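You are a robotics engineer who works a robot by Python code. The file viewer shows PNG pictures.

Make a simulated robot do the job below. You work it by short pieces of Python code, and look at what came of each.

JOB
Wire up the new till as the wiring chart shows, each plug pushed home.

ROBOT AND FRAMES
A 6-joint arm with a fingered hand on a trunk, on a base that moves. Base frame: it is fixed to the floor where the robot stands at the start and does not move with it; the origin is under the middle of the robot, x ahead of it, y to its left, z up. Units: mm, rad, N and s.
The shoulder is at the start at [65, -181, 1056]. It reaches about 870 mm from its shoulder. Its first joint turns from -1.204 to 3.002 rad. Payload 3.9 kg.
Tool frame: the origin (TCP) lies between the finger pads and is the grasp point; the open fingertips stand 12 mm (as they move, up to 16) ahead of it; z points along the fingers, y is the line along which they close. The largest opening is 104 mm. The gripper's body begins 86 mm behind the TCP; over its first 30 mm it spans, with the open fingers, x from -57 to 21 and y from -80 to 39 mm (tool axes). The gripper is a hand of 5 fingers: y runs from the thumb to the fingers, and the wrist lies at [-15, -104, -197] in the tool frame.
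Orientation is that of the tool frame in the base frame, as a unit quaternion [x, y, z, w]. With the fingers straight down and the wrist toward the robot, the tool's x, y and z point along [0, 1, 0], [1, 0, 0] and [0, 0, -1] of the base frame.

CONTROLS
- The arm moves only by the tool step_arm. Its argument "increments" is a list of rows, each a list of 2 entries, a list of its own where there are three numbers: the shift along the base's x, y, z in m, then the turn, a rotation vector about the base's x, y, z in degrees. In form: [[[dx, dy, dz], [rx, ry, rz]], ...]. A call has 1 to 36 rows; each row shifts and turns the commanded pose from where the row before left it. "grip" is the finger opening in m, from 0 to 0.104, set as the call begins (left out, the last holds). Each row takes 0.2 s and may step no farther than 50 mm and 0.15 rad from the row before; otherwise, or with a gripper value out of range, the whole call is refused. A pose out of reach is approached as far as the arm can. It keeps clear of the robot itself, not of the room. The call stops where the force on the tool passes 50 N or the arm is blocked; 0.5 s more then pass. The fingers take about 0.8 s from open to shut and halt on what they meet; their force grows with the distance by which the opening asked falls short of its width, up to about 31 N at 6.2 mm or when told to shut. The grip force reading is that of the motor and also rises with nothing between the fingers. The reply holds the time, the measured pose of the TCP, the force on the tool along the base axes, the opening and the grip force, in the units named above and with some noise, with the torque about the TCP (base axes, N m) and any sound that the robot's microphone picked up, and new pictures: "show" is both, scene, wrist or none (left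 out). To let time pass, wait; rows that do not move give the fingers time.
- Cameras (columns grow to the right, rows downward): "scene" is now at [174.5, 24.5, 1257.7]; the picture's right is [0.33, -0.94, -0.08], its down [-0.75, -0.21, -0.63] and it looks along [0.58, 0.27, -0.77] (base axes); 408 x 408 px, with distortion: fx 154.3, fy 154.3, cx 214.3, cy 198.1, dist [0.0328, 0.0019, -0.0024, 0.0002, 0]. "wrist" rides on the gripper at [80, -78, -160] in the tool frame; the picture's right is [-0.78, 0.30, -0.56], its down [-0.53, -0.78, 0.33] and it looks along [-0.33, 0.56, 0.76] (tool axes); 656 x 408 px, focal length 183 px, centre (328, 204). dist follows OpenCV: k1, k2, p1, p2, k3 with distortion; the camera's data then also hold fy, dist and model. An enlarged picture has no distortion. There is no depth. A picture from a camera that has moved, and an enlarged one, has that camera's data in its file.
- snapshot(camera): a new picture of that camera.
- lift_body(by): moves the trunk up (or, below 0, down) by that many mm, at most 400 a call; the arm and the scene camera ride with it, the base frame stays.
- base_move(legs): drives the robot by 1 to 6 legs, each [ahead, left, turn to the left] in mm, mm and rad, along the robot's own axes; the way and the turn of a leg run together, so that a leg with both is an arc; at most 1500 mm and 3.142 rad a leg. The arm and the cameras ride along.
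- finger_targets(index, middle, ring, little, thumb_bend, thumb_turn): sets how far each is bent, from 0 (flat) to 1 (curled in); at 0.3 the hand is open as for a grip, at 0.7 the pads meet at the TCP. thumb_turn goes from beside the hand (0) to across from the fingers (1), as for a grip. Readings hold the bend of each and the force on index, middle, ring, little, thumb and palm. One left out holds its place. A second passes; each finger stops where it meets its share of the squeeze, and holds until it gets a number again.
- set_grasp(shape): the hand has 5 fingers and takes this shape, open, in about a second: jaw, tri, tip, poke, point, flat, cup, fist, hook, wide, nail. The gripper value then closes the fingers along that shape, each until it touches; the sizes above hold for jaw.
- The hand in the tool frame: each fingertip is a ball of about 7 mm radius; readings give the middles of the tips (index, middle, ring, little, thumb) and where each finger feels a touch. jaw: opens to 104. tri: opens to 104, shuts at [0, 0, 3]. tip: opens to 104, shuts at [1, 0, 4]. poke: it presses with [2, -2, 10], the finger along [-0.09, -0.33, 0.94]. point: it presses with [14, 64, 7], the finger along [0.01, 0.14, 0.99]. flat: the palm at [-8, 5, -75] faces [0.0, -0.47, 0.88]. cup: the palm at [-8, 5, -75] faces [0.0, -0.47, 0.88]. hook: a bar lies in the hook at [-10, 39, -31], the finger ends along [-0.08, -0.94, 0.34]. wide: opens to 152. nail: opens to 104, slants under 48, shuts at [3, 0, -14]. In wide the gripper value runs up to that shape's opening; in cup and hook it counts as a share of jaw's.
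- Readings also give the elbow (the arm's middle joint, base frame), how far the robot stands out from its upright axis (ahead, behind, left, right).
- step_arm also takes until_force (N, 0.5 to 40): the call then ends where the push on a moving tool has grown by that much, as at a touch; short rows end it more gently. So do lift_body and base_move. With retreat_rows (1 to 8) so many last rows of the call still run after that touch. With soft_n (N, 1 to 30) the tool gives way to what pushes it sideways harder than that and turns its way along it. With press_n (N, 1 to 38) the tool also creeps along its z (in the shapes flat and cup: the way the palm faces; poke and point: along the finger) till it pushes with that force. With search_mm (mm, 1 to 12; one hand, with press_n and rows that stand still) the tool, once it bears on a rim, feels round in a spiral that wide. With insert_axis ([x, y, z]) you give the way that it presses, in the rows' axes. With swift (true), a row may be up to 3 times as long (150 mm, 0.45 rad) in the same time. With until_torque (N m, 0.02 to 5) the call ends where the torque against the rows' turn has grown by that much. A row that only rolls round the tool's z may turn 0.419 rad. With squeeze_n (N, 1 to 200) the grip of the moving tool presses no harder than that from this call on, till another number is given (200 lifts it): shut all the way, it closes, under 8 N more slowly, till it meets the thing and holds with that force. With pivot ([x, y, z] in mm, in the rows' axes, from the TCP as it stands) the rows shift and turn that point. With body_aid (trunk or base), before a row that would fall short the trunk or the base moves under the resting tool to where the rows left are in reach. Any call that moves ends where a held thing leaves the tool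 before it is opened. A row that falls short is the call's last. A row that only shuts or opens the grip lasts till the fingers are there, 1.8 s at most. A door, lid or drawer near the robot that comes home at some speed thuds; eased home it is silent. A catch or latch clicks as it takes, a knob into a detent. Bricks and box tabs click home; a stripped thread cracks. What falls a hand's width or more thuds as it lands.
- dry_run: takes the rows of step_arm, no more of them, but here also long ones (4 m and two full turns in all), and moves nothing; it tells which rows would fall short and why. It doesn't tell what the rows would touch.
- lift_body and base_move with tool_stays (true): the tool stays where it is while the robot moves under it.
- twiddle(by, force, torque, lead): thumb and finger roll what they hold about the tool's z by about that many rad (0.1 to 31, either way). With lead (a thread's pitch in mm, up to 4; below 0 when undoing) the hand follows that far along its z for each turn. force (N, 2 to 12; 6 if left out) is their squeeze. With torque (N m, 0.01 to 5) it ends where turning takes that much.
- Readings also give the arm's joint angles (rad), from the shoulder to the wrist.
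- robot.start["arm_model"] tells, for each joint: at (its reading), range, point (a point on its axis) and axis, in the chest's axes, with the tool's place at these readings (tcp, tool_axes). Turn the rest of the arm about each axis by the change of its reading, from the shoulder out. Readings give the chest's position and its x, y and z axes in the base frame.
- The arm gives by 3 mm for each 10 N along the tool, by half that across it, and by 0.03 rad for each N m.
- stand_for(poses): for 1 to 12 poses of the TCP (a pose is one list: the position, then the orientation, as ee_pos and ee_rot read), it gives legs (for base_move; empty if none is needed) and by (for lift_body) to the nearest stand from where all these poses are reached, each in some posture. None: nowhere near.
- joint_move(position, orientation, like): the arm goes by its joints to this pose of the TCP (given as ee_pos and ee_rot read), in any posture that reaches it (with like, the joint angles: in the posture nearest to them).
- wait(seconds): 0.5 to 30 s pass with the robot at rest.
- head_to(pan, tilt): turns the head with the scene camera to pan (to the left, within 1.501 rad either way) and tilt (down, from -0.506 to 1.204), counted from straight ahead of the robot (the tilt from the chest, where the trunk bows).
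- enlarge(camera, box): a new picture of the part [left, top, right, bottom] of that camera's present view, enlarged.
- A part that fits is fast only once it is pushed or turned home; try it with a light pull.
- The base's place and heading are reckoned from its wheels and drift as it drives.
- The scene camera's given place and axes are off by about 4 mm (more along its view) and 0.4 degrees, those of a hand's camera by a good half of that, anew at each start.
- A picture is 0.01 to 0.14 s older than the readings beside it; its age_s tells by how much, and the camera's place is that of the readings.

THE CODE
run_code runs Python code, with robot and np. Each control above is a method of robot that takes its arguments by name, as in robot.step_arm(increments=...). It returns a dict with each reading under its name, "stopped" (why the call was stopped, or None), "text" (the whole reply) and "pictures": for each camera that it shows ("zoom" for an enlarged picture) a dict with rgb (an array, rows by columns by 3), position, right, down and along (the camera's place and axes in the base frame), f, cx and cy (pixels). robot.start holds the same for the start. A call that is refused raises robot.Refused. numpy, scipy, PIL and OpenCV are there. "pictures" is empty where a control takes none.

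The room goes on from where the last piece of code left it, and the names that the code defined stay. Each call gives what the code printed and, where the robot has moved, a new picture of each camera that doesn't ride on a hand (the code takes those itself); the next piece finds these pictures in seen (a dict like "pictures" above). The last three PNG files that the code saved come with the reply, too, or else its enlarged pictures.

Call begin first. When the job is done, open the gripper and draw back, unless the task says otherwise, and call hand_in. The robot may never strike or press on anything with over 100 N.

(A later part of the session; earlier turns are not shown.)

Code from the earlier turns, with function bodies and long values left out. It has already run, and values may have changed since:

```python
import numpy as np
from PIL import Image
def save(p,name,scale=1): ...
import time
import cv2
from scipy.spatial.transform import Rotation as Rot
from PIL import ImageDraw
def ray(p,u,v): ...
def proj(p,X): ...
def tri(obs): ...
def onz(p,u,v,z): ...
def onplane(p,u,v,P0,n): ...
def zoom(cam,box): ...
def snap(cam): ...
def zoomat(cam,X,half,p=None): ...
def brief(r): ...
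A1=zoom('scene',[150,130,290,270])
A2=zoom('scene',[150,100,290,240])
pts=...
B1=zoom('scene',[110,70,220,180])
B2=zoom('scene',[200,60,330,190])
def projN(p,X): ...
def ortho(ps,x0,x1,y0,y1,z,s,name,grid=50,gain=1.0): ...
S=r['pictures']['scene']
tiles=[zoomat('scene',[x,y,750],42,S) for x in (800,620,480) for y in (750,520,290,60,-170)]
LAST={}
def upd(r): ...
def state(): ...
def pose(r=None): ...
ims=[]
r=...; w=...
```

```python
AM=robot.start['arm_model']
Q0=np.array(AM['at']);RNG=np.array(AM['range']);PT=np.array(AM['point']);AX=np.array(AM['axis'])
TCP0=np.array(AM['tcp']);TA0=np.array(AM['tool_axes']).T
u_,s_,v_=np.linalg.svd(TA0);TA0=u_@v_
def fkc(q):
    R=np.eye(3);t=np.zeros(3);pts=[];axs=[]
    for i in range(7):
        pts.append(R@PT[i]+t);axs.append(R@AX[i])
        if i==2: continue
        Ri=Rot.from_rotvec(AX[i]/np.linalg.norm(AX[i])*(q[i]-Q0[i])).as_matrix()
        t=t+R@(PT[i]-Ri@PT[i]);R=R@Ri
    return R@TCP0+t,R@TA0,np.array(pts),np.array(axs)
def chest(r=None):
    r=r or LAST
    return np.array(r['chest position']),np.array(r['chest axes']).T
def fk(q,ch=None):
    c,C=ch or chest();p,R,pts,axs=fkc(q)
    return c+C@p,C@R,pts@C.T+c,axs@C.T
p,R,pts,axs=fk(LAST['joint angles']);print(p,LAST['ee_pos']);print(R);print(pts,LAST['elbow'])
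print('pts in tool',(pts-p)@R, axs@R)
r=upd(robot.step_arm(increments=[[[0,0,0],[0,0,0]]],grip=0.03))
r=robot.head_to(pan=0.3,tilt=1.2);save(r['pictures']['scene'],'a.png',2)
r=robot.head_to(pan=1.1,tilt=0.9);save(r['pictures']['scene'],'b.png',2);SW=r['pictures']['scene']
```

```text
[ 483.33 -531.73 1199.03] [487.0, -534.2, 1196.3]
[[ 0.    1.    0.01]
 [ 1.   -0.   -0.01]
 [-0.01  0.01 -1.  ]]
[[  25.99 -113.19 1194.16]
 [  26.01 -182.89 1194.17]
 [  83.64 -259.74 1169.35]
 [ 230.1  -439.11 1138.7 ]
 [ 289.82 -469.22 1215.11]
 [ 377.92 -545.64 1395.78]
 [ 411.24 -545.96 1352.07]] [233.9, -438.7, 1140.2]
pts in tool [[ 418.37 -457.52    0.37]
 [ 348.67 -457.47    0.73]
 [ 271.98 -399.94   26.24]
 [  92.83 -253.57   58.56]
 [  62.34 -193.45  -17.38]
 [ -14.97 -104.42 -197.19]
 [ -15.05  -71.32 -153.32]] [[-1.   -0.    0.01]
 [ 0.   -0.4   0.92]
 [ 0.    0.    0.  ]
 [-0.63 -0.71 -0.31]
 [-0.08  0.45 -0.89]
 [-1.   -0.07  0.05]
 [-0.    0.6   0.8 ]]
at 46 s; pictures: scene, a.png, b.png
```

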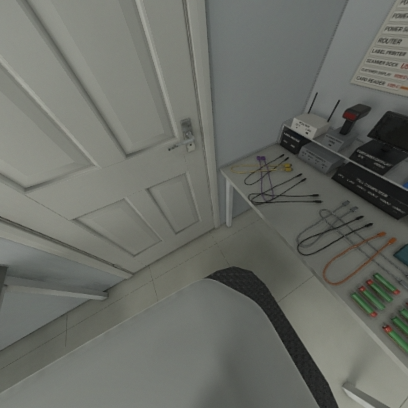

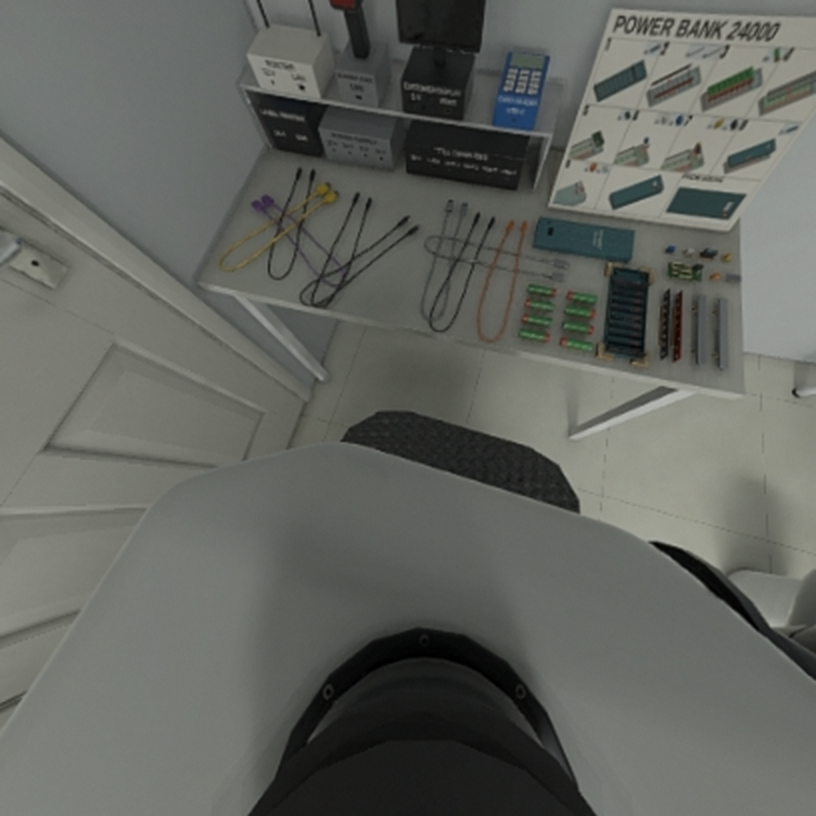

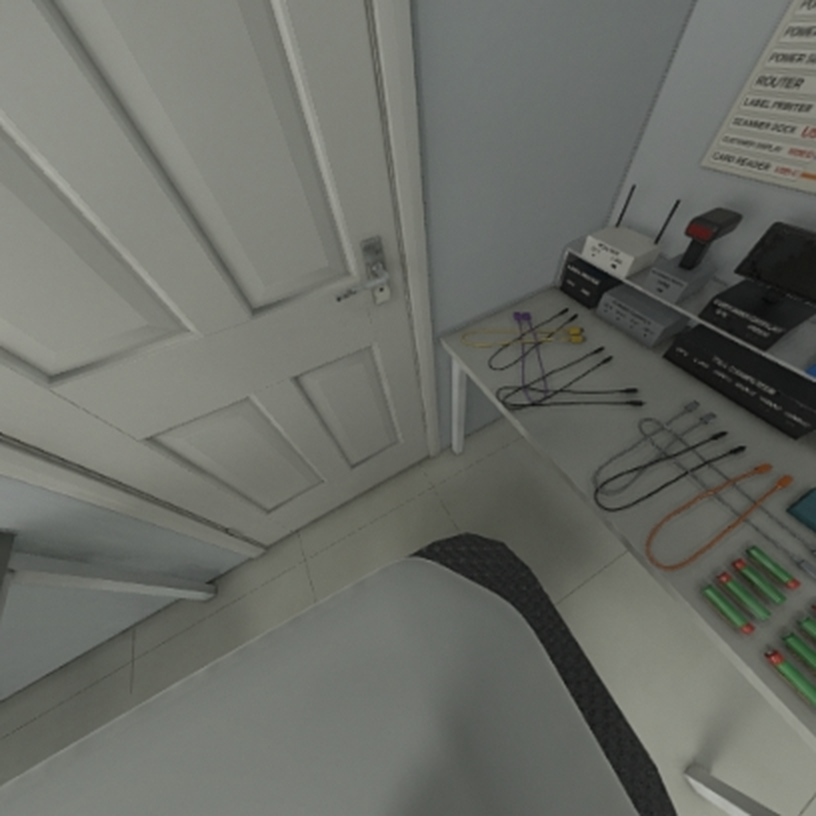

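```python
for k,uv in dict(wall1=(470,433),wall2=(500,418),door1=(270,545),door2=(425,460),leg=(458,453),oleg=(210,597),skirt=(2,697),rleg=(688,775)).items():
    print(k,onz(SW,uv[0]/2,uv[1]/2,0))
print('corner',onz(SW,220,169,750))
for k,(a,b,P) in {'R12':((106,226),(401,705),B1),'RLAN':((167,231),(486,692),B1),'SUSB':((293,243),(674,664),B1),'antL':((101,55),(378,450),B1),'antR':((208,57),(521,406),B1),'shelfL':((39,235),(316,745),B1),
 'routerTL':((65,187),(334,654),B1),'routerTR':((197,200),(515,620),B1),'scanred':((275,96),(597,396),B1),
 'D5':((433,256),(204,594),B2),'DV':((511,262),(325,577),B2),'CR':((688,279),(632,531),B2),'TC':((689,401),(666,762),B2),'TV':((634,394),(564,767),B2),'T19':((429,368),(231,783),B2),
 'dispTL':((388,41),(95,288),B2),'dispTR':((591,42),(404,187),B2),'dispBR':((584,164),(425,403),B2),'tillTR':((731,359),(735,668),B2),'crTL':((636,229),(526,461),B2)}.items():
    print(k,*tri([(A1,a[0]/2,a[1]/2),(P,b[0]/2,b[1]/2)]))
```

```text
wall1 [534.81 717.54   0.  ]
wall2 [719.74 718.72   0.  ]
door1 [-487.86  664.69    0.  ]
door2 [263.59 694.61   0.  ]
leg [423.88 649.57   0.  ]
oleg [-724.72  586.35    0.  ]
skirt [-1339.09   621.94     0.  ]
rleg [ 484.33 -487.47    0.  ]
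corner [372.43 691.25 750.  ]
R12 [831.39 629.92 892.31] [0.02 0.02]
RLAN [836.3  560.1  892.21] [0.04 0.04]
SUSB [841.6  423.31 892.81] [0.33 0.33]
antL [ 927.32  661.17 1030.11] [0.13 0.13]
antR [ 930.75  538.06 1030.99] [0.19 0.19]
shelfL [825.18 717.62 874.74] [0.77 0.77]
routerTL [831.3  667.69 930.56] [0.38 0.38]
routerTR [831.43 512.39 932.27] [0.56 0.56]
scanred [ 847.39  421.62 1028.49] [0.45 0.45]
D5 [847.35 287.22 893.14] [0.24 0.24]
DV [856.16 219.08 891.15] [0.2 0.2]
CR [857.82  72.84 893.51] [0.39 0.39]
TC [864.11  58.4  767.85] [0.31 0.31]
TV [861.4  106.15 767.79] [0.09 0.09]
T19 [849.34 298.53 768.35] [0.21 0.21]
dispTL [ 911.99  342.42 1056.61] [0.02 0.02]
dispTR [ 925.72  173.51 1056.42] [0.8 0.8]
dispBR [918.73 172.5  957.75] [0.78 0.78]
tillTR [864.21  30.09 818.42] [0.52 0.52]
crTL [857.9  116.71 933.08] [0.83 0.83]
at 46 s; pictures: none, as the robot has not moved
```

```python
AXn=AX/np.maximum(np.linalg.norm(AX,axis=1,keepdims=True),1e-9)
def rodr(a,t):
    K=np.array([[0,-a[2],a[1]],[a[2],0,-a[0]],[-a[1],a[0],0]]);return np.eye(3)+np.sin(t)*K+(1-np.cos(t))*K@K
def fkc(q):
    R=np.eye(3);t=np.zeros(3);pts=np.zeros((7,3));axs=np.zeros((7,3))
    for i in range(7):
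        pts[i]=R@PT[i]+t;axs[i]=R@AXn[i]
        if i==2: continue
        Ri=rodr(AXn[i],q[i]-Q0[i]);t=t+R@(PT[i]-Ri@PT[i]);R=R@Ri
    return R@TCP0+t,R@TA0,pts,axs
def rv(R): return cv2.Rodrigues(np.ascontiguousarray(R))[0].ravel()
IDX=[0,1,3,4,5,6]
def ik(p,R,q0,ch=None,it=40):
    c,C=ch or chest();pt=C.T@(np.asarray(p)-c);Rt=C.T@R;q=np.array(q0,float)
    for _ in range(it):
        pp,RR,pts,axs=fkc(q);e=np.r_[pt-pp,200*rv(Rt@RR.T)]
        if np.linalg.norm(e)<0.2: return q
        J=np.r_[np.cross(axs[IDX],pp-pts[IDX]).T,200*axs[IDX].T]
        dq=np.linalg.solve(J.T@J+25*np.eye(6),J.T@e);m=np.abs(dq).max()
        if m>0.5:dq*=0.5/m
        q[IDX]+=dq;q=np.clip(q,RNG[:,0],RNG[:,1])
    return None
rng=np.random.default_rng(0)
def ikall(p,R,ch=None,n=16):
    out=[]
    for k in range(n):
        q=ik(p,R,rng.uniform(RNG[:,0],RNG[:,1])*[.6,.6,0,1,1,.8,1],ch)
        if q is not None and all(np.abs(q-o).max()>0.05 for o in out): out.append(q)
    return out
def Rz(a): return rodr(np.array([0,0,1.]),a)
def Ry(a): return rodr(np.array([0,1.,0]),a)
def Rx(a): return rodr(np.array([1.,0,0]),a)
D=np.radians
def RA1(yaw,th,roll=0):
    return Rz(D(yaw))@Rx(D(roll))@Ry(-D(th))@np.array([[1,0,0],[0,-1,0],[0,0,-1.]]).T
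def RA2(yaw,th,roll=0):
    return Rz(D(yaw))@Rx(D(roll))@Ry(-D(th))@np.array([[-1,0,0],[0,1,0],[0,0,-1.]]).T
print(RA1(0,25),RA2(0,45))
def chest_at(bx,by,hd,h):
    hs=[2,172,302];x=np.interp(h,hs,[107.5,28.7,-11.2]);z=np.interp(h,hs,[861.6,1062.1,1196]);pi=np.interp(h,hs,[30.7,12.3,3.85])
    return np.array([bx,by,0])+Rz(D(hd))@np.array([x,-5,z]),Rz(D(hd))@Ry(D(pi))
def margin(q): return np.min(np.minimum(q-RNG[:,0],RNG[:,1]-q)[IDX])
t0=time.time()
for nm,R in (('A1',RA1(3,25)),('A2',RA2(3,45))):
  for st in ((130,300,0,150),(130,330,30,150)):
    ch=chest_at(*st)
    for P in ([840,60,776],[830,300,776],[815,600,776],[815,600,892]):
        print(nm,st,P)
        for q in ikall(P,R,ch):
            pts=fk(q,ch)[2];print('    ',q,'m%.2f'%margin(q),'elbow',pts[3].round(),'wrist',pts[5].round())
print(time.time()-t0)
```

```text
[[ 0.91  0.    0.42]
 [ 0.   -1.    0.  ]
 [ 0.42  0.   -0.91]] [[-0.71  0.    0.71]
 [ 0.    1.    0.  ]
 [-0.71  0.   -0.71]]
A1 (130, 300, 0, 150) [840, 60, 776]
     [ 1.05 -0.19  0.    1.17 -0.8  -1.56  1.62] m0.21 elbow [459. 181. 823.] wrist [738. 159. 948.]
     [ 1.03  0.02  0.    1.46  2.53  1.73 -1.74] m0.28 elbow [459. 110. 813.] wrist [738. 159. 948.]
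A1 (130, 300, 0, 150) [830, 300, 776]
A1 (130, 300, 0, 150) [815, 600, 776]
A1 (130, 300, 0, 150) [815, 600, 892]
A1 (130, 330, 30, 150) [840, 60, 776]
     [-0.38  1.97  0.    1.91  0.97 -1.28  2.98] m0.02 elbow [ 525.   -4. 1115.] wrist [738. 159. 948.]
     [ 0.5   0.82  0.    1.74  0.05 -1.9   2.04] m0.11 elbow [481.  43. 817.] wrist [738. 159. 948.]
     [ 0.51  1.18  0.    1.64 -2.72  1.8  -1.09] m0.14 elbow [493. -25. 915.] wrist [738. 159. 948.]
A1 (130, 330, 30, 150) [830, 300, 776]
     [ 0.9   0.04  0.    1.45 -0.78 -1.92  1.82] m0.09 elbow [486. 310. 782.] wrist [728. 399. 948.]
A1 (130, 330, 30, 150) [815, 600, 776]
A1 (130, 330, 30, 150) [815, 600, 892]
A2 (130, 300, 0, 150) [840, 60, 776]
     [ 0.96  0.32  0.    1.48  1.01 -1.48 -1.73] m0.53 elbow [431.  14. 808.] wrist [717. -51. 926.]
     [ 0.99  0.43  0.    1.07 -1.97  1.35  1.06] m0.66 elbow [430. -22. 827.] wrist [717. -51. 926.]
A2 (130, 300, 0, 150) [830, 300, 776]
     [ 0.94 -0.06  0.    1.32 -2.49  1.31  1.33] m0.35 elbow [437. 136. 790.] wrist [707. 189. 926.]
     [ 0.92 -0.33  0.    1.54  0.36 -1.47 -1.68] m0.07 elbow [423. 223. 800.] wrist [707. 189. 926.]
A2 (130, 300, 0, 150) [815, 600, 776]
A2 (130, 300, 0, 150) [815, 600, 892]
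A2 (130, 330, 30, 150) [840, 60, 776]
A2 (130, 330, 30, 150) [830, 300, 776]
     [ 0.43  1.    0.    1.64 -1.81  0.86  1.74] m0.87 elbow [479.  -2. 859.] wrist [707. 189. 926.]
     [ 0.38  0.86  0.    2.03  0.94 -1.01 -1.  ] m0.49 elbow [462.  21. 819.] wrist [707. 189. 926.]
     [-0.45  2.32  0.    2.    2.38  0.37 -1.35] m0.24 elbow [ 554.   86. 1181.] wrist [707. 189. 926.]
A2 (130, 330, 30, 150) [815, 600, 776]
     [ 0.9  -0.27  0.    1.54  0.03 -1.25 -1.31] m0.13 elbow [429. 393. 790.] wrist [692. 489. 926.]
     [ 0.9   0.05  0.    1.45 -2.78  1.18  1.79] m0.08 elbow [488. 307. 783.] wrist [692. 489. 926.]
A2 (130, 330, 30, 150) [815, 600, 892]
     [ 1.11  0.05  0.    1.51 -2.8   1.43  1.87] m0.06 elbow [529. 329. 835.] wrist [ 692.  489. 1042.]
     [ 1.11 -0.28  0.    1.58  0.01 -1.5  -1.25] m0.12 elbow [466. 418. 841.] wrist [ 692.  489. 1042.]
6.9350011348724365
at 46 s; pictures: none, as the robot has not moved
```

```python
seeds=[np.array([0.43,1,0,1.64,-1.81,0.86,1.74]),np.array([0.38,0.86,0,2.03,0.94,-1.01,-1.])]
TG=[[840,60,776],[835,300,776],[820,520,776],[815,655,776],[815,630,892],[835,70,892],[730,0,760],[720,500,760]]
res=[]
t0=time.time()
for bx in (100,160):
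 for by in (200,280,350):
  for hd in (15,30,45,60,75):
   for h in (170,240,300):
    ch=chest_at(bx,by,hd,h)
    for si,s in enumerate(seeds):
        sc=[]
        for P in TG:
            q=ik(P,RA2(3,45),s,ch,it=20)
            if q is None: sc.append(-1);continue
            e=fk(q,ch)[2][3]
            sc.append(min(margin(q),(e[2]-820)/200,abs(q[5])-0.2,q[3]-0.5))
        res.append((bx,by,hd,h,si,np.array(sc)))
res.sort(key=lambda r:-np.minimum(r[5],0.2).sum())
for r in res[:20]:print(r)
print(time.time()-t0)
```

```text
(100, 350, 30, 300, 1, array([ 0.43,  0.56,  0.42, -1.  ,  0.22,  0.58,  0.1 ,  0.31]))
(100, 280, 30, 300, 1, array([ 0.63,  0.51,  0.3 , -1.  ,  0.05,  0.57,  0.24,  0.19]))
(100, 350, 30, 300, 0, array([-0.1 ,  0.45,  0.33, -1.  ,  0.17,  0.4 ,  0.47,  0.35]))
(100, 280, 30, 300, 0, array([ 0.19,  0.45,  0.07, -1.  , -0.09,  0.56,  0.42,  0.23]))
(100, 350, 15, 240, 0, array([ 0.05,  0.35,  0.32, -1.  ,  0.04,  0.38,  0.52,  0.07]))
(100, 350, 15, 170, 0, array([ 0.31,  0.  ,  0.03,  0.  , -1.  ,  0.5 ,  0.63, -0.28]))
(100, 350, 45, 300, 0, array([ 0.19,  0.28,  0.43,  0.25,  0.28, -1.  , -1.  ,  0.44]))
(160, 350, 15, 300, 0, array([ 0.18,  0.5 ,  0.3 , -1.  , -1.  ,  0.55,  0.56,  0.22]))
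(160, 350, 30, 300, 1, array([ 0.44,  0.48,  0.34,  0.13,  0.12, -1.  , -1.  ,  0.22]))
(160, 280, 15, 300, 0, array([ 0.37,  0.49,  0.15, -1.  , -1.  ,  0.7 ,  0.62,  0.08]))
(160, 350, 30, 300, 0, array([ 0.41,  0.51,  0.4 ,  0.15,  0.05, -1.  , -1.  ,  0.26]))
(100, 280, 30, 240, 1, array([ 0.52,  0.19,  0.29, -1.  ,  0.12,  0.28, -1.  ,  0.09]))
(160, 350, 15, 240, 0, array([ 0.48,  0.2 ,  0.2 , -1.  , -1.  ,  0.71,  0.55, -0.02]))
(100, 350, 30, 240, 1, array([ 0.6 ,  0.29,  0.22,  0.19,  0.2 , -1.  , -1.  , -0.01]))
(100, 280, 15, 240, 0, array([ 0.28,  0.34,  0.07, -1.  , -1.  ,  0.54,  0.52,  0.06]))
(100, 350, 30, 240, 0, array([ 0.29,  0.41,  0.28,  0.18,  0.11, -1.  , -1.  ,  0.04]))
(100, 280, 30, 240, 0, array([ 0.48,  0.33,  0.28, -1.  ,  0.01,  0.61, -1.  ,  0.06]))
(100, 350, 15, 300, 1, array([-0.1 ,  0.57,  0.16, -1.  , -1.  ,  0.64,  0.71,  0.06]))
(100, 350, 15, 300, 0, array([-1.  ,  0.18, -0.18, -1.  , -0.36,  0.15,  0.23,  0.31]))
(100, 350, 45, 300, 1, array([-1.  ,  0.24,  0.45,  0.45,  0.53, -1.  , -1.  ,  0.28]))
15.311487197875977
at 46 s; pictures: none, as the robot has not moved
```

```python
robot.head_to(pan=0.0,tilt=0.7)
r=upd(robot.base_move(legs=[[110,310,0],[0,0,D(27)]]));print(r['text'])
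```

```text
time_s: 50.9
ee_pos: [782.7, 52.1, 1195.4]
ee_rot: [0.526, 0.85, 0.002, 0.001]
wrist_force: [-0.3, 0.8, 0.1]
wrist_torque: [0.03, 0.01, -0.01]
finger_gap: 29.8
gripper_force: 0.0
shape: nail
bend: [0.7, 0.93, 0.95, 0.96, 0.5, 1.0]
finger forces: [0.1, 0.0, 0.0, 0.0, 0.1, 0.1]
fingertips: [[1.9, 22.2, -14.3], [-7.8, -4.1, -46.8], [-25.1, -7.4, -54.3], [-35.9, -7.2, -62.4], [2.2, -23.5, -15.2]]
joint angles: [1.229, 0.887, 0.0, 1.478, 0.845, -2.023, -0.084]
elbow: [511.0, 23.5, 1140.1]
trunk travel left (down, up): [-301.0, 156.0]
robot x, y, heading: [105.5, 314.6, 0.463]
stands out: [550.0, 316.0, 284.0, 597.0]
chest position: [101.0, 304.3, 1196.7]
chest axes: [[0.8924, 0.4462, -0.0666], [-0.447, 0.8945, 0.0042], [0.0614, 0.026, 0.9978]]
head pan, tilt: [-0.002, 0.702]
at 51 s; pictures: scene
```

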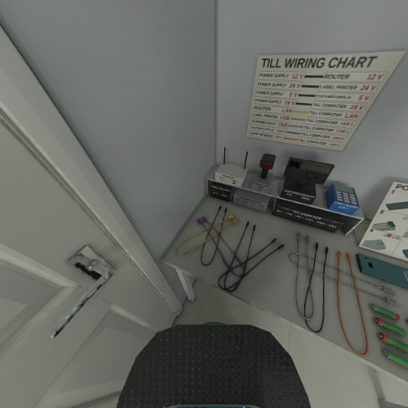

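```python
# bench frame: origin at (845,300) ; u toward devices, v left
BF=dict(o=np.array([845.,300,0]),yaw=3.0)
def toB(X): return (np.asarray(X,float)-BF['o'])@Rz(D(BF['yaw']))
def frB(X): return np.asarray(X,float)@Rz(D(BF['yaw'])).T+BF['o']
BOX={'table':([-455,-900,720],[170,420,751]),'wall':([-2000,428,0],[400,600,2500]),'back':([170,-2000,0],[400,600,2500]),
 'lower':([0,-310,750],[170,420,872]),'shelf':([-4,-312,864],[170,420,874]),'upper':([0,-272,872],[170,370,934]),'disp':([60,-135,930],[100,45,1060]),
 'scan':([0,90,930],[100,150,1060]),'ant':([85,225,930],[110,370,1035]),'board':([-45,-900,750],[170,-350,1050]),'handle':([-800,350,950],[-560,430,1080])}
def bdist(P,lo,hi):
    d=np.maximum(np.asarray(lo)-P,P-np.asarray(hi));return np.linalg.norm(np.maximum(d,0),axis=-1)+np.minimum(d.max(-1),0)
HANDS=[((80,-78,-160),32),((0,-40,-110),30),((-35,-40,-110),25),((0,-10,-95),24),((-36,-10,-95),22),((3,25,-75),20),((-38,22,-75),20),((0,-50,-55),18),((0,-45,-25),12),((-15,-70,-150),42),((3,42,-40),12),((-42,25,-42),12),((-25,28,-36),12),((-9,30,-32),12)]
def spheres(q,ch=None):
    p,R,pts,axs=fk(q,ch);S=[];N=[]
    fe=pts[4]+axs[4]*((pts[5]-pts[4])@axs[4])
    for t in np.linspace(0,1,5): S.append([*(pts[1]*(1-t)+pts[3]*t),60]);N.append('upper')
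    for t in np.linspace(0,1,6): S.append([*(pts[4]*(1-t)+fe*t),48]);N.append('fore')
    S.append([*(pts[3]),65]);N.append('elbow')
    S.append([*(fe+(fe-pts[5])*0.2),46]);N.append('wristcap')
    S.append([*pts[5],48]);N.append('wrist')
    S.append([*(pts[5]-axs[6]*20),48]);N.append('wristback')
    for i,(h,r) in enumerate(HANDS): S.append([*(p+R@np.array(h,float)),r]);N.append('cam' if i==0 else 'hand%d'%i)
    return np.array(S),N
def clear(q,ch=None):
    S,N=spheres(q,ch);P=toB(S[:,:3]);best=(1e9,'','')
    for k,(lo,hi) in BOX.items():
        d=bdist(P,lo,hi)-S[:,3];i=d.argmin()
        if d[i]<best[0]:best=(round(float(d[i]),1),N[i],k)
    return best
def interp(p0,R0,p1,R1,step=30,ang=0.10):
    w=rv(R1@R0.T);n=int(max(1,np.ceil(np.linalg.norm(p1-p0)/step),np.ceil(np.linalg.norm(w)/ang)))
    return n,(p1-p0)/n,w/n
def check(ways,q=None,ch=None,start=None,verbose=True):
    q=np.array(LAST['joint angles'] if q is None else q,float);p0,R0=start or pose();worst=(1e9,);mm=9;q6=9
    for p1,R1 in ways:
        p1=np.asarray(p1,float);n,dp,dw=interp(p0,R0,p1,R1)
        for i in range(1,n+1):
            qn=ik(p0+dp*i,Rot.from_rotvec(dw*i).as_matrix()@R0,q,ch)
            if qn is None or np.abs(qn-q).max()>0.7:
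                if verbose:print('IK fail at',p0+dp*i,q,qn)
                return None
            q=qn;c=clear(q,ch);mm=min(mm,margin(q));q6=min(q6,abs(q[5]))
            if c[0]<worst[0]:worst=c
        p0,R0=p1,R1
    if verbose:print('check: clear',worst,'margin %.2f q6 %.2f'%(mm,q6),'q',q)
    return worst,mm,q
def rows_to(p0,R0,p1,R1,step=30,ang=0.10):
    n,dp,dw=interp(p0,R0,np.asarray(p1,float),R1,step,ang)
    return [[(dp/1000).tolist(),np.degrees(dw).tolist()]]*n
Z=[[0,0,0],[0,0,0]]
def go(ways,step=30,ang=0.10,minclear=0,chk=True,**kw):
    if isinstance(ways,tuple):ways=[ways]
    if chk:
        c=check(ways,verbose=False)
        if c is None or c[0][0]<minclear:
            check(ways);raise RuntimeError('check failed')
    p0,R0=pose();rows=[]
    for p1,R1 in ways:
        rows+=rows_to(p0,R0,p1,R1,step,ang);p0,R0=np.asarray(p1,float),R1
    while rows:
        r=upd(robot.step_arm(increments=rows[:36],**kw));rows=rows[36:]
        if r['stopped']: print('STOPPED',r['stopped']);break
    return r
def quat(R): return Rot.from_matrix(R).as_quat().tolist()
state()
for w in ([([680,120,1130],RA2(3,20)),([700,200,1000],RA2(3,45))],):
    check(w)
```

```text
IK fail at [ 703.75  104.38 1145.05] [ 0.57  1.55  0.    1.83  1.83 -1.35 -0.56] None
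at 51 s; pictures: scene
```

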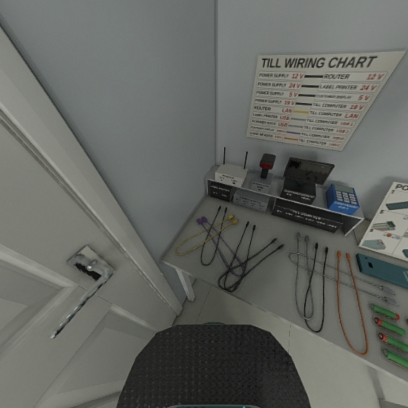

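```python
p0,R0=pose()
for w in ([([760,200,1120],RA2(-30,20)),([720,250,1000],RA2(3,45))],[([780,180,1150],RA2(-50,10)),([740,250,1050],RA2(3,45))]):
    check(w)
for q in ikall([720,250,1000],RA2(3,45)): print(q,clear(q))
```

```text
check: clear (146.1, 'hand11', 'disp') margin 0.03 q6 1.11 q [ 0.23  0.94  0.    2.22  0.97 -1.11 -0.85]
IK fail at [ 781.74  103.38 1177.12] [ 1.18  0.85  0.    1.52  0.83 -2.   -0.1 ] None
[ 0.23  0.94  0.    2.22  0.97 -1.11 -0.85] (155.4, 'hand11', 'scan')
[ 0.28  1.1   0.    1.83 -1.81  0.94  1.92] (155.4, 'hand11', 'scan')
[-0.44  1.91  0.    1.91 -0.66  0.02  1.33] (155.4, 'hand11', 'scan')
[-0.42  1.85  0.    2.11  0.29 -0.18  0.33] (155.4, 'hand11', 'scan')
at 51 s; pictures: none, as the robot has not moved
```

```python
r=go([([760,200,1120],RA2(-30,20)),([720,250,1000],RA2(3,45))]);brief(r);print(r['joint angles'],r['chest position'])
r=go(([740,250,880],RA2(3,45)));brief(r);print(r['joint angles'],r['chest position'])
w=snap('wrist');save(w,'a.png',2)
robot.head_to(pan=-0.5,tilt=0.7)
save(zoomat('scene',pose()[0]+[-60,-50,80],70),'b.png',2)
```

```text
t 55.7 pos [719.3, 250.0, 1001.2] rot [-0.025, 0.924, 0.01, 0.381] F [-1.5, -0.5, 0.4] T [0.0, -0.02, 0.02] gap 29.8 gf 0.1 ff [0.0, 0.0, 0.0, 0.0, 0.0, 0.0] stop None
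[0.241, 0.934, 0.0, 2.227, 0.97, -1.138, -0.846] [99.3, 303.9, 1195.9]
t 57.3 pos [738.4, 250.7, 880.5] rot [-0.022, 0.923, 0.01, 0.384] F [-0.4, 0.6, 0.2] T [-0.01, 0.01, 0.0] gap 29.8 gf 0.1 ff [0.1, 0.0, 0.1, 0.0, 0.0, 0.1] stop None
[0.129, 0.661, 0.0, 2.023, 0.833, -1.012, -1.141] [99.1, 304.1, 1195.9]
at 59 s; pictures: scene, a.png, b.png
```

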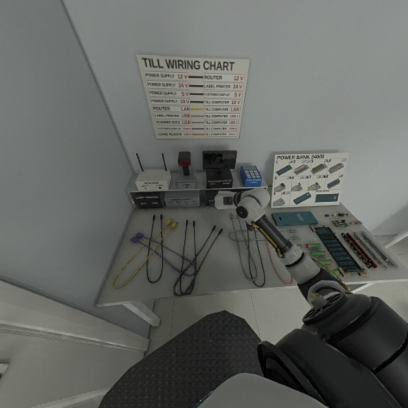

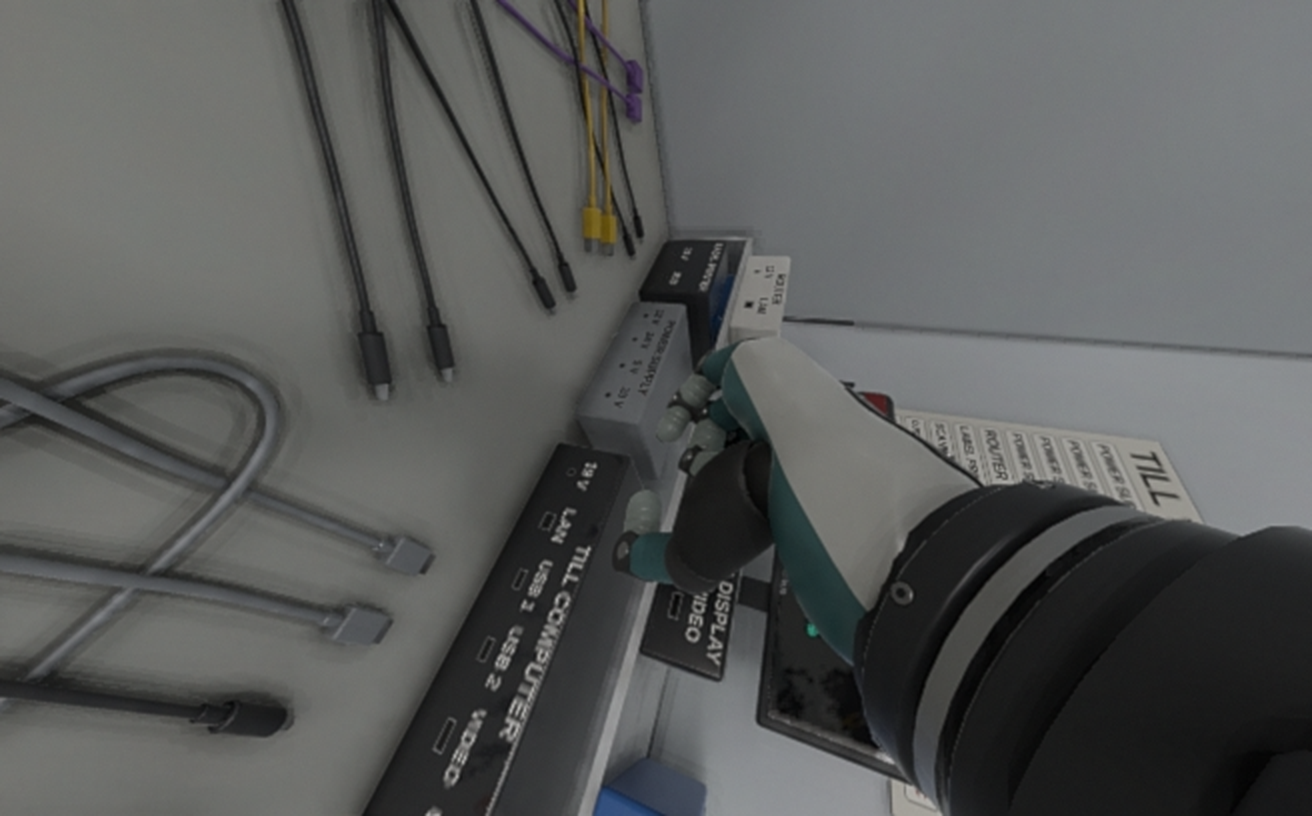

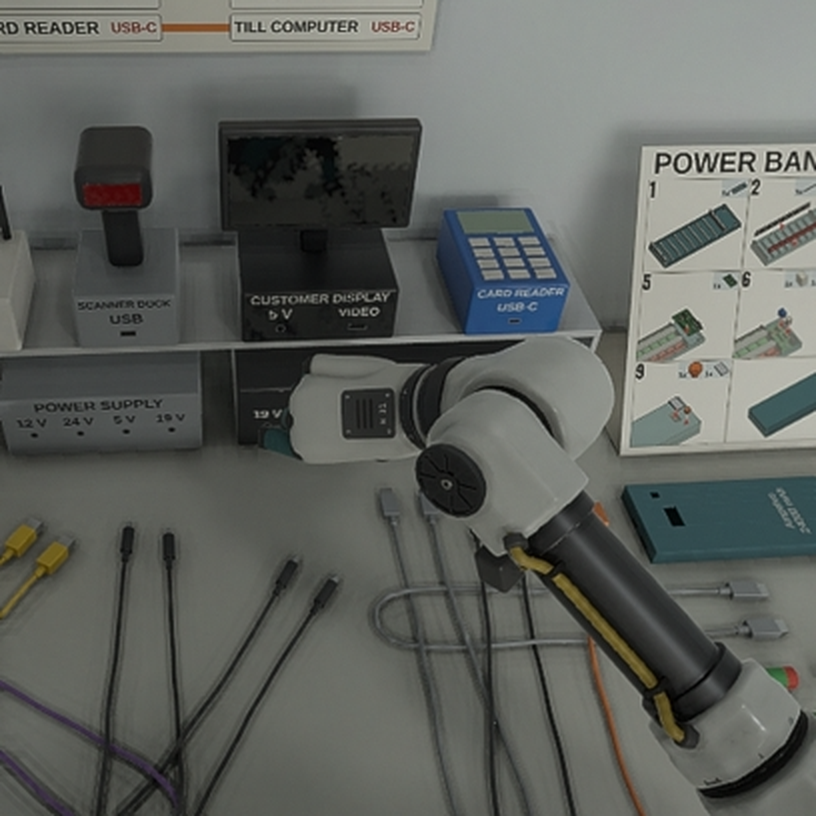

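```python
for i in range(4):
    r=robot.snapshot(camera='wrist');w=r['pictures']['wrist'];print(w['position'],w['along'].tolist(),r.get('ee_pos'))
for i in range(3):
    r=state();w=snap('wrist');p,R=pose();print(p,R.T@(w['position']-p),w['position'])
def virt(ps,X,halfmm,N=400,up=(0,0,1),gain=1.0,asp=1.0):
    if isinstance(ps,dict):ps=[ps]
    o=np.asarray(ps[0]['position'],float);a=np.asarray(X,float)-o;L=np.linalg.norm(a);a/=L
    rt=np.cross(a,np.asarray(up,float));rt/=np.linalg.norm(rt);dn=np.cross(a,rt)
    f=N/2/halfmm*L;W=int(N*asp)
    V=dict(position=o,right=rt,down=dn,along=a,f=f,cx=(W-1)/2,cy=(N-1)/2)
    uu,vv=np.meshgrid(np.arange(W),np.arange(N))
    dirs=((uu-V['cx'])/f)[...,None]*rt+((vv-V['cy'])/f)[...,None]*dn+a
    out=np.zeros((N,W,3),np.uint8)
    for p in ps:
        u,v=projN(p,np.asarray(p['position'])+dirs*1000);H_,W_=p['rgb'].shape[:2]
        m=(u>=0)&(u<W_-1)&(v>=0)&(v<H_-1)
        out[m]=cv2.remap(np.asarray(p['rgb'],np.uint8),u,v,cv2.INTER_CUBIC)[m]
    V['rgb']=out
    return V
def gam(a,g=0.7): return (255*(np.asarray(a)/255.)**g).astype(np.uint8)
z=zoomat('wrist',[680,250,755],34);print({k:v for k,v in z.items() if k!='rgb'},z['rgb'].shape)
vs=[virt(zoomat('wrist',X,45),X,25,500) for X in ([668,250,755],[765,185,755],[850,250,772])]
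Image.fromarray(gam(np.hstack([v['rgb'] for v in vs]))).save('a.png')
```

```text
[570.7 164.2 936.6] [0.749, 0.5913, -0.2988] None
[570.7 164.2 936.6] [0.749, 0.5913, -0.2988] None
[570.7 164.2 936.6] [0.749, 0.5913, -0.2988] None
[570.7 164.2 936.6] [0.749, 0.5913, -0.2988] None
[738.4 250.7 880.7] [  80.69  -78.52 -161.52] [570.6 164.2 936.6]
[738.4 250.7 880.7] [  80.69  -78.52 -161.52] [570.6 164.2 936.6]
[738.4 250.7 880.7] [  80.69  -78.52 -161.52] [570.6 164.2 936.6]
{'position': array([570.6, 164.2, 936.6]), 'right': array([0.14, 0.3 , 0.94]), 'down': array([ 0.65, -0.75,  0.14]), 'along': array([ 0.75,  0.59, -0.3 ]), 'f': 1097.6, 'cx': 1093.1, 'cy': 316.7, 'age_s': 0.033} (408, 656, 3)
at 60 s; pictures: scene, a.png
```

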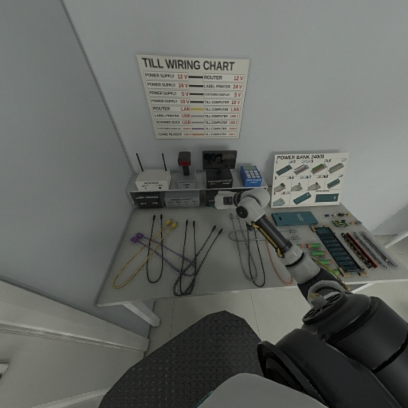

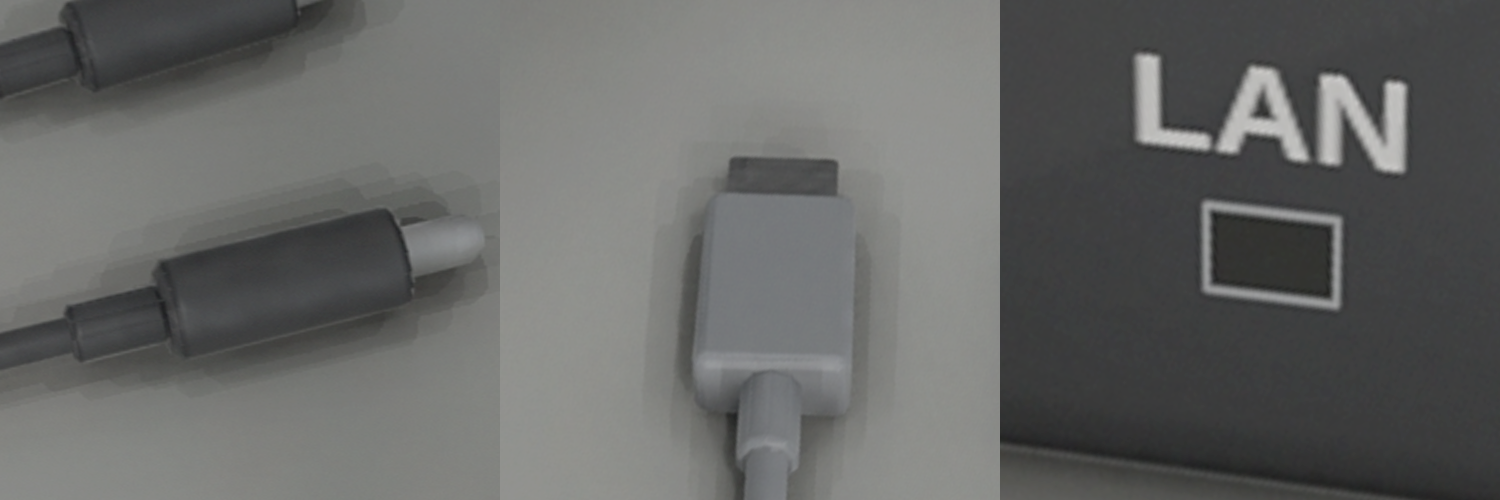

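```python
def planeimg(ps,O,e1,e2,w,h,s):
    # image: columns along e1, rows along -e2, centred on O
    if isinstance(ps,dict):ps=[ps]
    W,H=int(w*s),int(h*s);uu,vv=np.meshgrid((np.arange(W)-(W-1)/2)/s,(np.arange(H)-(H-1)/2)/s)
    X=np.asarray(O,float)+uu[...,None]*np.asarray(e1)-vv[...,None]*np.asarray(e2)
    out=np.zeros((H,W,3),np.uint8)
    for p in ps:
        u,v=projN(p,X);H_,W_=p['rgb'].shape[:2]
        m=(u>=0)&(u<W_-1)&(v>=0)&(v<H_-1)
        out[m]=cv2.remap(np.asarray(p['rgb'],np.uint8),u,v,cv2.INTER_CUBIC)[m]
    return out
def UV():
    R=Rz(D(BF['yaw']));return R[:,0],R[:,1],R[:,2]
def faceview(name):
    w=snap('wrist');U,V,Zz=UV()
    t0=time.time()
    tl=[zoomat('wrist',frB([0,v,z]),45,w) for v in (330,200,70,-30,-130,-230) for z in (775,892) if 0<proj(w,frB([0,v,z]))[0]<656 and 0<proj(w,frB([0,v,z]))[1]<408]
    print(time.time()-t0,len(tl))
    im=Image.fromarray(gam(planeimg([w]+tl,frB([0,50,850]),-V,Zz,760,240,2)));d=ImageDraw.Draw(im,'RGBA')
    for v in range(-300,450,50): d.line([((430-v)*2,0),((430-v)*2,480)],fill=(0,255,255,60));d.text(((430-v)*2,0),str(v),fill='yellow')
    for z in range(750,950,50): d.line([(0,(970-z)*2),(1520,(970-z)*2)],fill=(0,255,255,60));d.text((0,(970-z)*2),str(z),fill='yellow')
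    im.save(name)
r=go(([740,330,980],RA2(3,30)));brief(r)
faceview('a.png')
r=go(([740,500,980],RA2(3,30)));brief(r)
faceview('b.png')
```

```text
t 61.6 pos [743.2, 330.9, 979.5] rot [-0.027, 0.966, 0.006, 0.258] F [0.0, 0.0, -0.5] T [0.01, 0.0, 0.01] gap 29.8 gf 0.1 ff [0.1, 0.0, 0.0, 0.1, 0.1, 0.0] stop None
12.316030263900757 10
t 64.1 pos [738.7, 497.3, 979.5] rot [-0.027, 0.965, 0.006, 0.259] F [0.0, 0.3, 0.6] T [-0.01, -0.01, 0.03] gap 29.8 gf 0.1 ff [0.1, 0.0, 0.0, 0.0, 0.0, 0.0] stop None
7.484912395477295 6
at 64 s; pictures: scene, a.png, b.png
```

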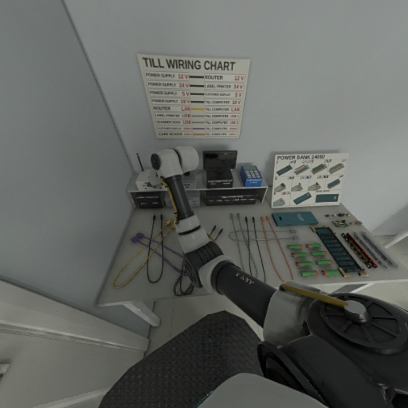

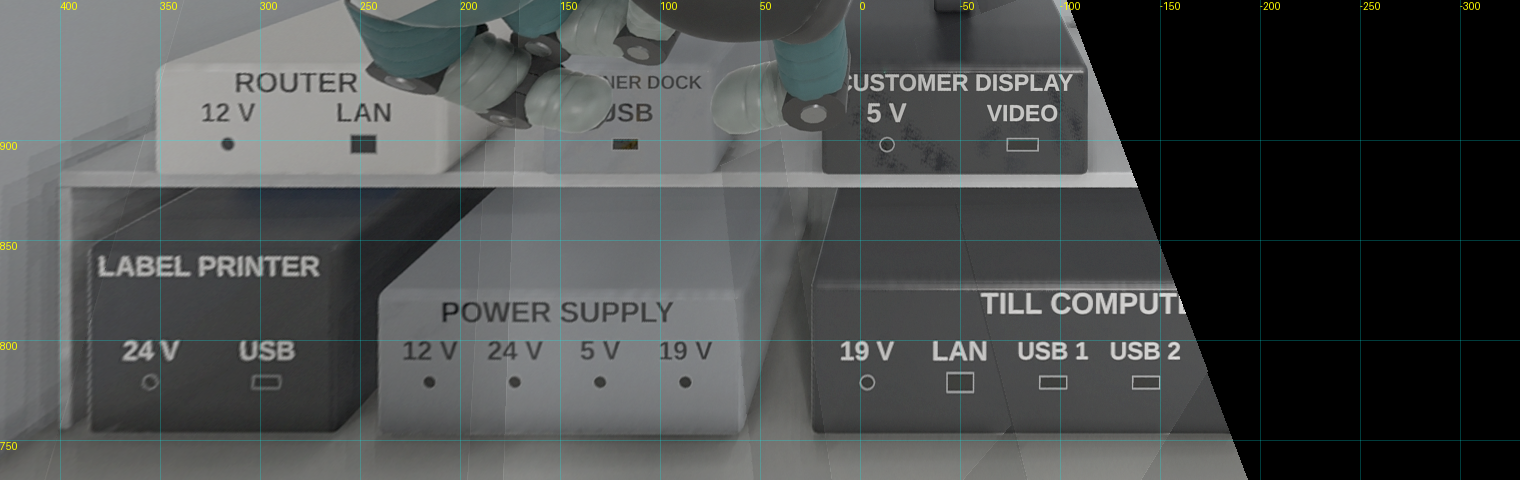

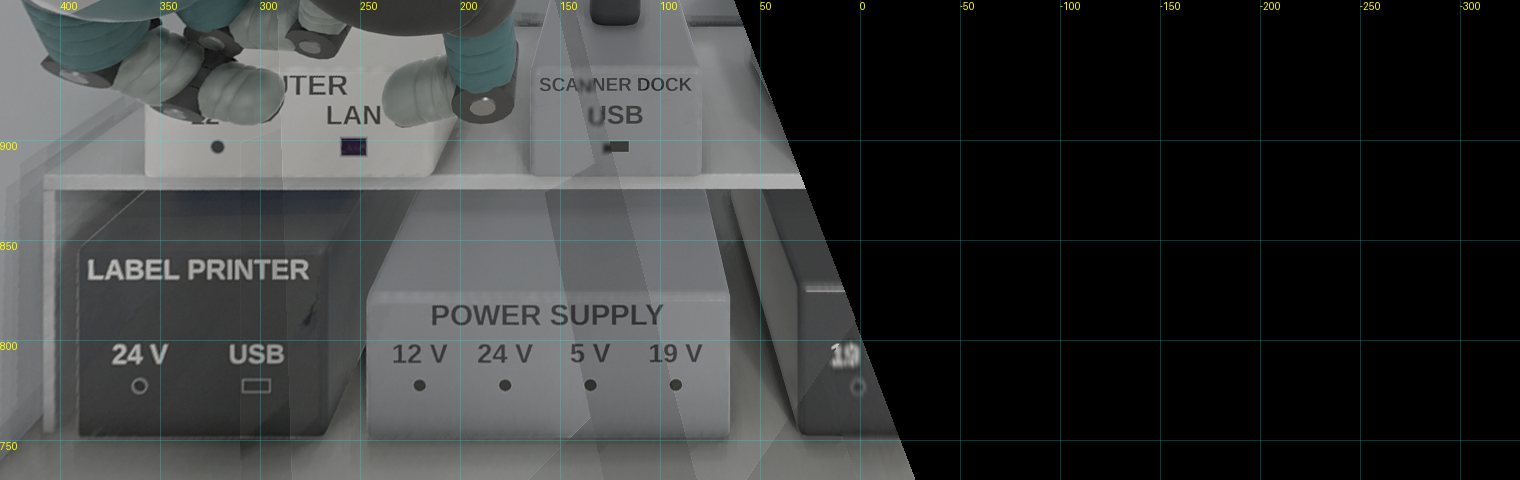

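```python
BF['o']=frB([8.5,0,0])
PORT0={'P24':(363,776,'b'),'PUSB':(305,776,'u'),'PS12':(223,776,'b'),'PS24':(180,776,'b'),'PS5':(137,776,'b'),'PS19':(94,776,'b'),
'T19':(0,776,'b'),'TLAN':(-48,776,'l'),'TU1':(-96,776,'u'),'TU2':(-144,776,'u'),'TV':(-192,776,'v'),'TC':(-240,776,'c'),
'R12':(324,895,'b'),'RLAN':(256,895,'l'),'SUSB':(124,895,'u'),'D5':(-10,895,'b'),'DV':(-80,895,'v'),'CR':(-226,895,'c')}
PORT={k:frB([0,v[0],v[1]]) for k,v in PORT0.items()};PTYPE={k:v[2] for k,v in PORT0.items()}
SZ={'b':(6.6,6.6),'u':(13.4,6.0),'l':(13.2,9.6),'v':(15.4,6.0),'c':(9.8,4.0)}
from scipy import ndimage as ndi
from scipy.optimize import minimize,least_squares
def detect(p,X,ty,rad=7,s=8):
    U,V,Zz=UV();w,h=SZ[ty]
    im=planeimg(p,X,-V,Zz,w+2*rad+4,h+2*rad+4,s);g=cv2.cvtColor(im,cv2.COLOR_RGB2GRAY).astype(np.float32)
    gs=ndi.gaussian_filter(g,1.5);gm=np.hypot(*np.gradient(gs));gm=ndi.gaussian_filter(gm,2.5)
    tw,th=int((w+4)*s),int((h+4)*s);uu,vv=np.meshgrid((np.arange(tw)-(tw-1)/2)/s,(np.arange(th)-(th-1)/2)/s)
    dd=np.hypot(uu,vv)-w/2 if ty=='b' else np.maximum(abs(uu)-w/2,abs(vv)-h/2)
    T=np.exp(-dd**2/(2*0.6**2)).astype(np.float32)
    M=cv2.matchTemplate(gm.astype(np.float32),T,cv2.TM_CCOEFF_NORMED);j,i=np.unravel_index(M.argmax(),M.shape)
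    c0=np.array([i+(tw-1)/2,j+(th-1)/2]);m=(dd<1.6)&(dd>-1.2);du,dv=uu[m]*s,vv[m]*s
    def cost(c):
        a=ndi.map_coordinates(gs,[c[1]+dv,c[0]+du],order=1);b=ndi.map_coordinates(gs,[c[1]-dv,c[0]-du],order=1)
        return -np.corrcoef(a,b)[0,1]
    o=minimize(cost,c0,method='Nelder-Mead',options=dict(xatol=.02,fatol=1e-5,initial_simplex=np.array([c0,c0+[2,0],c0+[0,2]])))
    c=o.x;Xd=X-V*(c[0]-(im.shape[1]-1)/2)/s-Zz*(c[1]-(im.shape[0]-1)/2)/s
    im=gam(im).copy();cv2.drawMarker(im,(int(round(c[0])),int(round(c[1]))),(255,0,0),0,12,1)
    return Xd,float(M.max()),-o.fun,im
OBS=[]
def meta(p): return {k:v for k,v in p.items() if k!='rgb'}
def survey(keys=None,rad=7,maxd=420,store=None):
    w=snap('wrist');ims=[];out={}
    for k in keys or PORT:
        u,v=proj(w,PORT[k]);d=PORT[k]-w['position']
        if d@w['along']<30 or not(15<u<640 and 15<v<392) or np.linalg.norm(d)>maxd: continue
        if keys is None and u>335+abs(v-250)*0.3 and v>160: continue
        z=zoomat('wrist',PORT[k],34,w);Xd,m,sy,im=detect(z,PORT[k],PTYPE[k],rad)
        ok=m>0.6 and sy>0.93
        im=cv2.resize(im,(120,int(120*im.shape[0]/im.shape[1])));t=np.zeros((130,120,3),np.uint8);t[:im.shape[0]]=im
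        cv2.putText(t,'%s %.2f %.2f'%(k,m,sy),(0,126),0,.35,(0,255,0) if ok else (255,0,0));ims.append(t)
        if ok:(OBS if store is None else store).append((k,meta(z),proj(z,Xd)));out[k]=toB(Xd)-toB(PORT[k])
    return ims,out
def sheet(ims,name,n=12):
    H=max(i.shape[0] for i in ims);W=max(i.shape[1] for i in ims);n=min(n,len(ims))
    S=np.zeros((H*((len(ims)+n-1)//n),W*n,3),np.uint8)
    for k,i in enumerate(ims):S[k//n*H:k//n*H+i.shape[0],k%n*W:k%n*W+i.shape[1]]=i
    Image.fromarray(S).save(name)
def settle(): return upd(robot.step_arm(increments=[Z]*2))
allims=[]
for P,R in (([740,500,980],RA2(3,30)),([760,560,900],RA2(15,40)),([760,400,880],RA2(3,45))):
    go((P,R));brief(settle());ims,out=survey();allims+=ims;print(out)
sheet(allims,'a.png')
```

```text
t 65.2 pos [741.4, 501.2, 981.1] rot [-0.028, 0.966, 0.007, 0.259] F [0.7, 0.3, -1.0] T [0.02, 0.02, 0.01] gap 29.8 gf 0.0 ff [0.1, 0.0, 0.0, 0.1, 0.0, 0.1] stop None
{'R12': array([ 0.  ,  3.39, -4.65]), 'RLAN': array([ 0.  ,  1.02, -4.61]), 'SUSB': array([ 0.  , -2.55, -4.49])}
t 67.2 pos [761.4, 557.5, 900.4] rot [-0.121, 0.932, 0.046, 0.339] F [0.7, 0.3, -0.1] T [0.03, 0.0, 0.05] gap 29.8 gf 0.0 ff [0.0, 0.0, 0.0, 0.0, 0.0, 0.0] stop None
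{}
t 69.4 pos [756.1, 401.1, 879.1] rot [-0.023, 0.923, 0.007, 0.384] F [0.7, 1.0, 0.1] T [0.03, -0.03, 0.01] gap 29.8 gf 0.2 ff [0.1, 0.0, 0.1, 0.1, 0.1, 0.1] stop None
{'D5': array([-0. , -2.5, -4.3])}
at 69 s; pictures: scene, a.png
```

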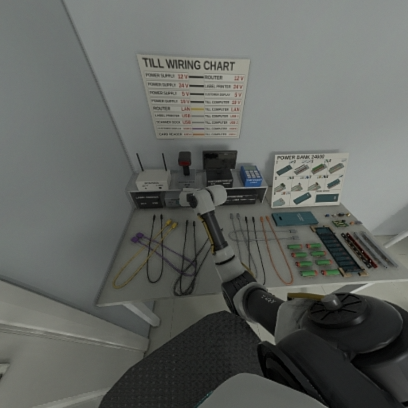

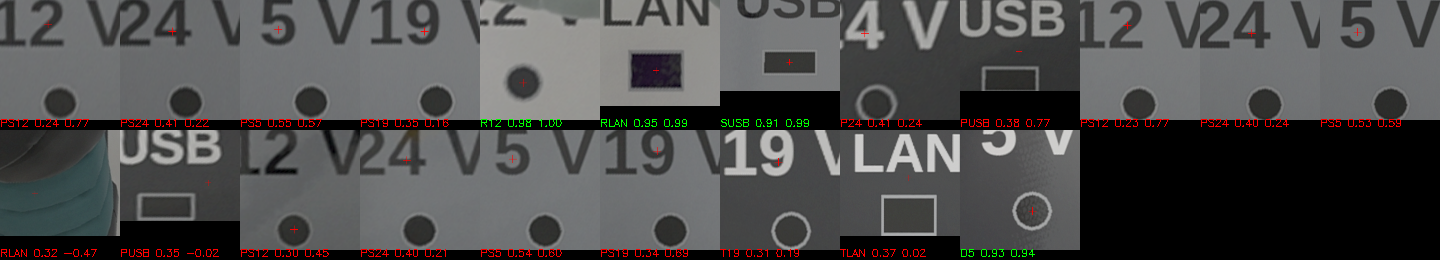

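```python
for k in PORT: PORT[k][2]=767.5 if PORT[k][2]<800 else 890.5
BOX['table'][1][2]=744
allims=[]
for P,R in (([760,400,880],RA2(3,45)),([770,560,860],RA2(3,40)),([760,580,1000],RA2(15,40)),([760,430,1000],RA2(-15,25)),([760,280,980],RA2(3,40)),([760,280,860],RA2(20,35))):
    go((P,R));brief(settle());ims,out=survey();allims+=ims;print({k:v[1:].round(1).tolist() for k,v in out.items()})
sheet(allims,'a.png')
```

```text
t 70.4 pos [760.4, 401.5, 880.1] rot [-0.021, 0.924, 0.011, 0.383] F [-0.5, -0.8, 0.6] T [0.01, 0.04, 0.01] gap 29.8 gf 0.0 ff [0.0, 0.1, 0.0, 0.1, 0.0, 0.1] stop None
{'PUSB': [2.1, 1.6], 'PS12': [0.1, 1.6], 'PS24': [-0.9, 1.7], 'PS5': [-1.8, 1.7], 'PS19': [-2.7, 1.7], 'T19': [-2.5, 1.8], 'TLAN': [-2.3, 1.8], 'D5': [-2.5, 1.4]}
t 72.7 pos [770.6, 562.7, 857.3] rot [-0.028, 0.939, 0.011, 0.342] F [0.3, -0.5, 0.5] T [-0.01, 0.02, 0.01] gap 29.8 gf 0.1 ff [0.1, 0.0, 0.0, 0.0, 0.0, 0.0] stop None
{'P24': [4.1, 1.2], 'PUSB': [2.2, 1.2], 'PS12': [0.3, 1.3], 'PS24': [-0.6, 1.3], 'PS5': [-1.5, 1.3]}
t 74.7 pos [761.6, 580.1, 1002.9] rot [-0.121, 0.932, 0.044, 0.339] F [0.3, -0.8, 0.3] T [-0.02, 0.01, -0.04] gap 29.8 gf 0.0 ff [0.1, 0.0, 0.1, 0.1, 0.1, 0.0] stop None
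{'PUSB': [2.7, -1.1], 'PS12': [0.1, -0.9], 'PS24': [-1.1, -0.8], 'PS5': [-2.4, -0.7], 'PS19': [-3.6, -0.7], 'R12': [3.8, -0.3], 'RLAN': [1.2, -0.3]}
t 76.9 pos [760.4, 426.4, 996.8] rot [0.126, 0.969, -0.029, 0.212] F [0.4, 0.3, -0.2] T [0.01, 0.0, -0.03] gap 29.8 gf 0.1 ff [0.0, 0.0, 0.1, 0.0, 0.0, 0.0] stop None
{'R12': [2.6, -0.3], 'RLAN': [0.3, -0.3], 'SUSB': [-3.4, -0.2], 'D5': [-4.8, -0.1]}
t 78.9 pos [759.8, 280.0, 980.0] rot [-0.023, 0.939, 0.009, 0.343] F [-1.0, -0.3, 0.1] T [0.03, 0.0, -0.01] gap 29.8 gf 0.1 ff [0.0, 0.0, 0.1, 0.0, 0.0, 0.0] stop None
{'T19': [-2.9, 1.7], 'TLAN': [-2.9, 1.7], 'TU1': [-2.9, 1.8], 'TU2': [-2.9, 1.8], 'TV': [-2.8, 1.9], 'SUSB': [-1.8, 1.5], 'D5': [-2.9, 1.6], 'DV': [-2.9, 1.6]}
t 80.9 pos [759.0, 279.5, 859.5] rot [-0.165, 0.939, 0.054, 0.298] F [-0.6, 0.2, 0.0] T [0.02, 0.0, 0.0] gap 29.8 gf 0.1 ff [0.0, 0.0, 0.1, 0.0, 0.1, 0.0] stop None
{'PS5': [-1.9, 0.6], 'PS19': [-3.0, 0.6], 'T19': [-3.2, 0.7], 'TLAN': [-3.3, 0.7], 'TU1': [-3.4, 0.7], 'TU2': [-3.5, 0.8], 'DV': [-3.4, 0.9]}
at 81 s; pictures: scene, a.png
```

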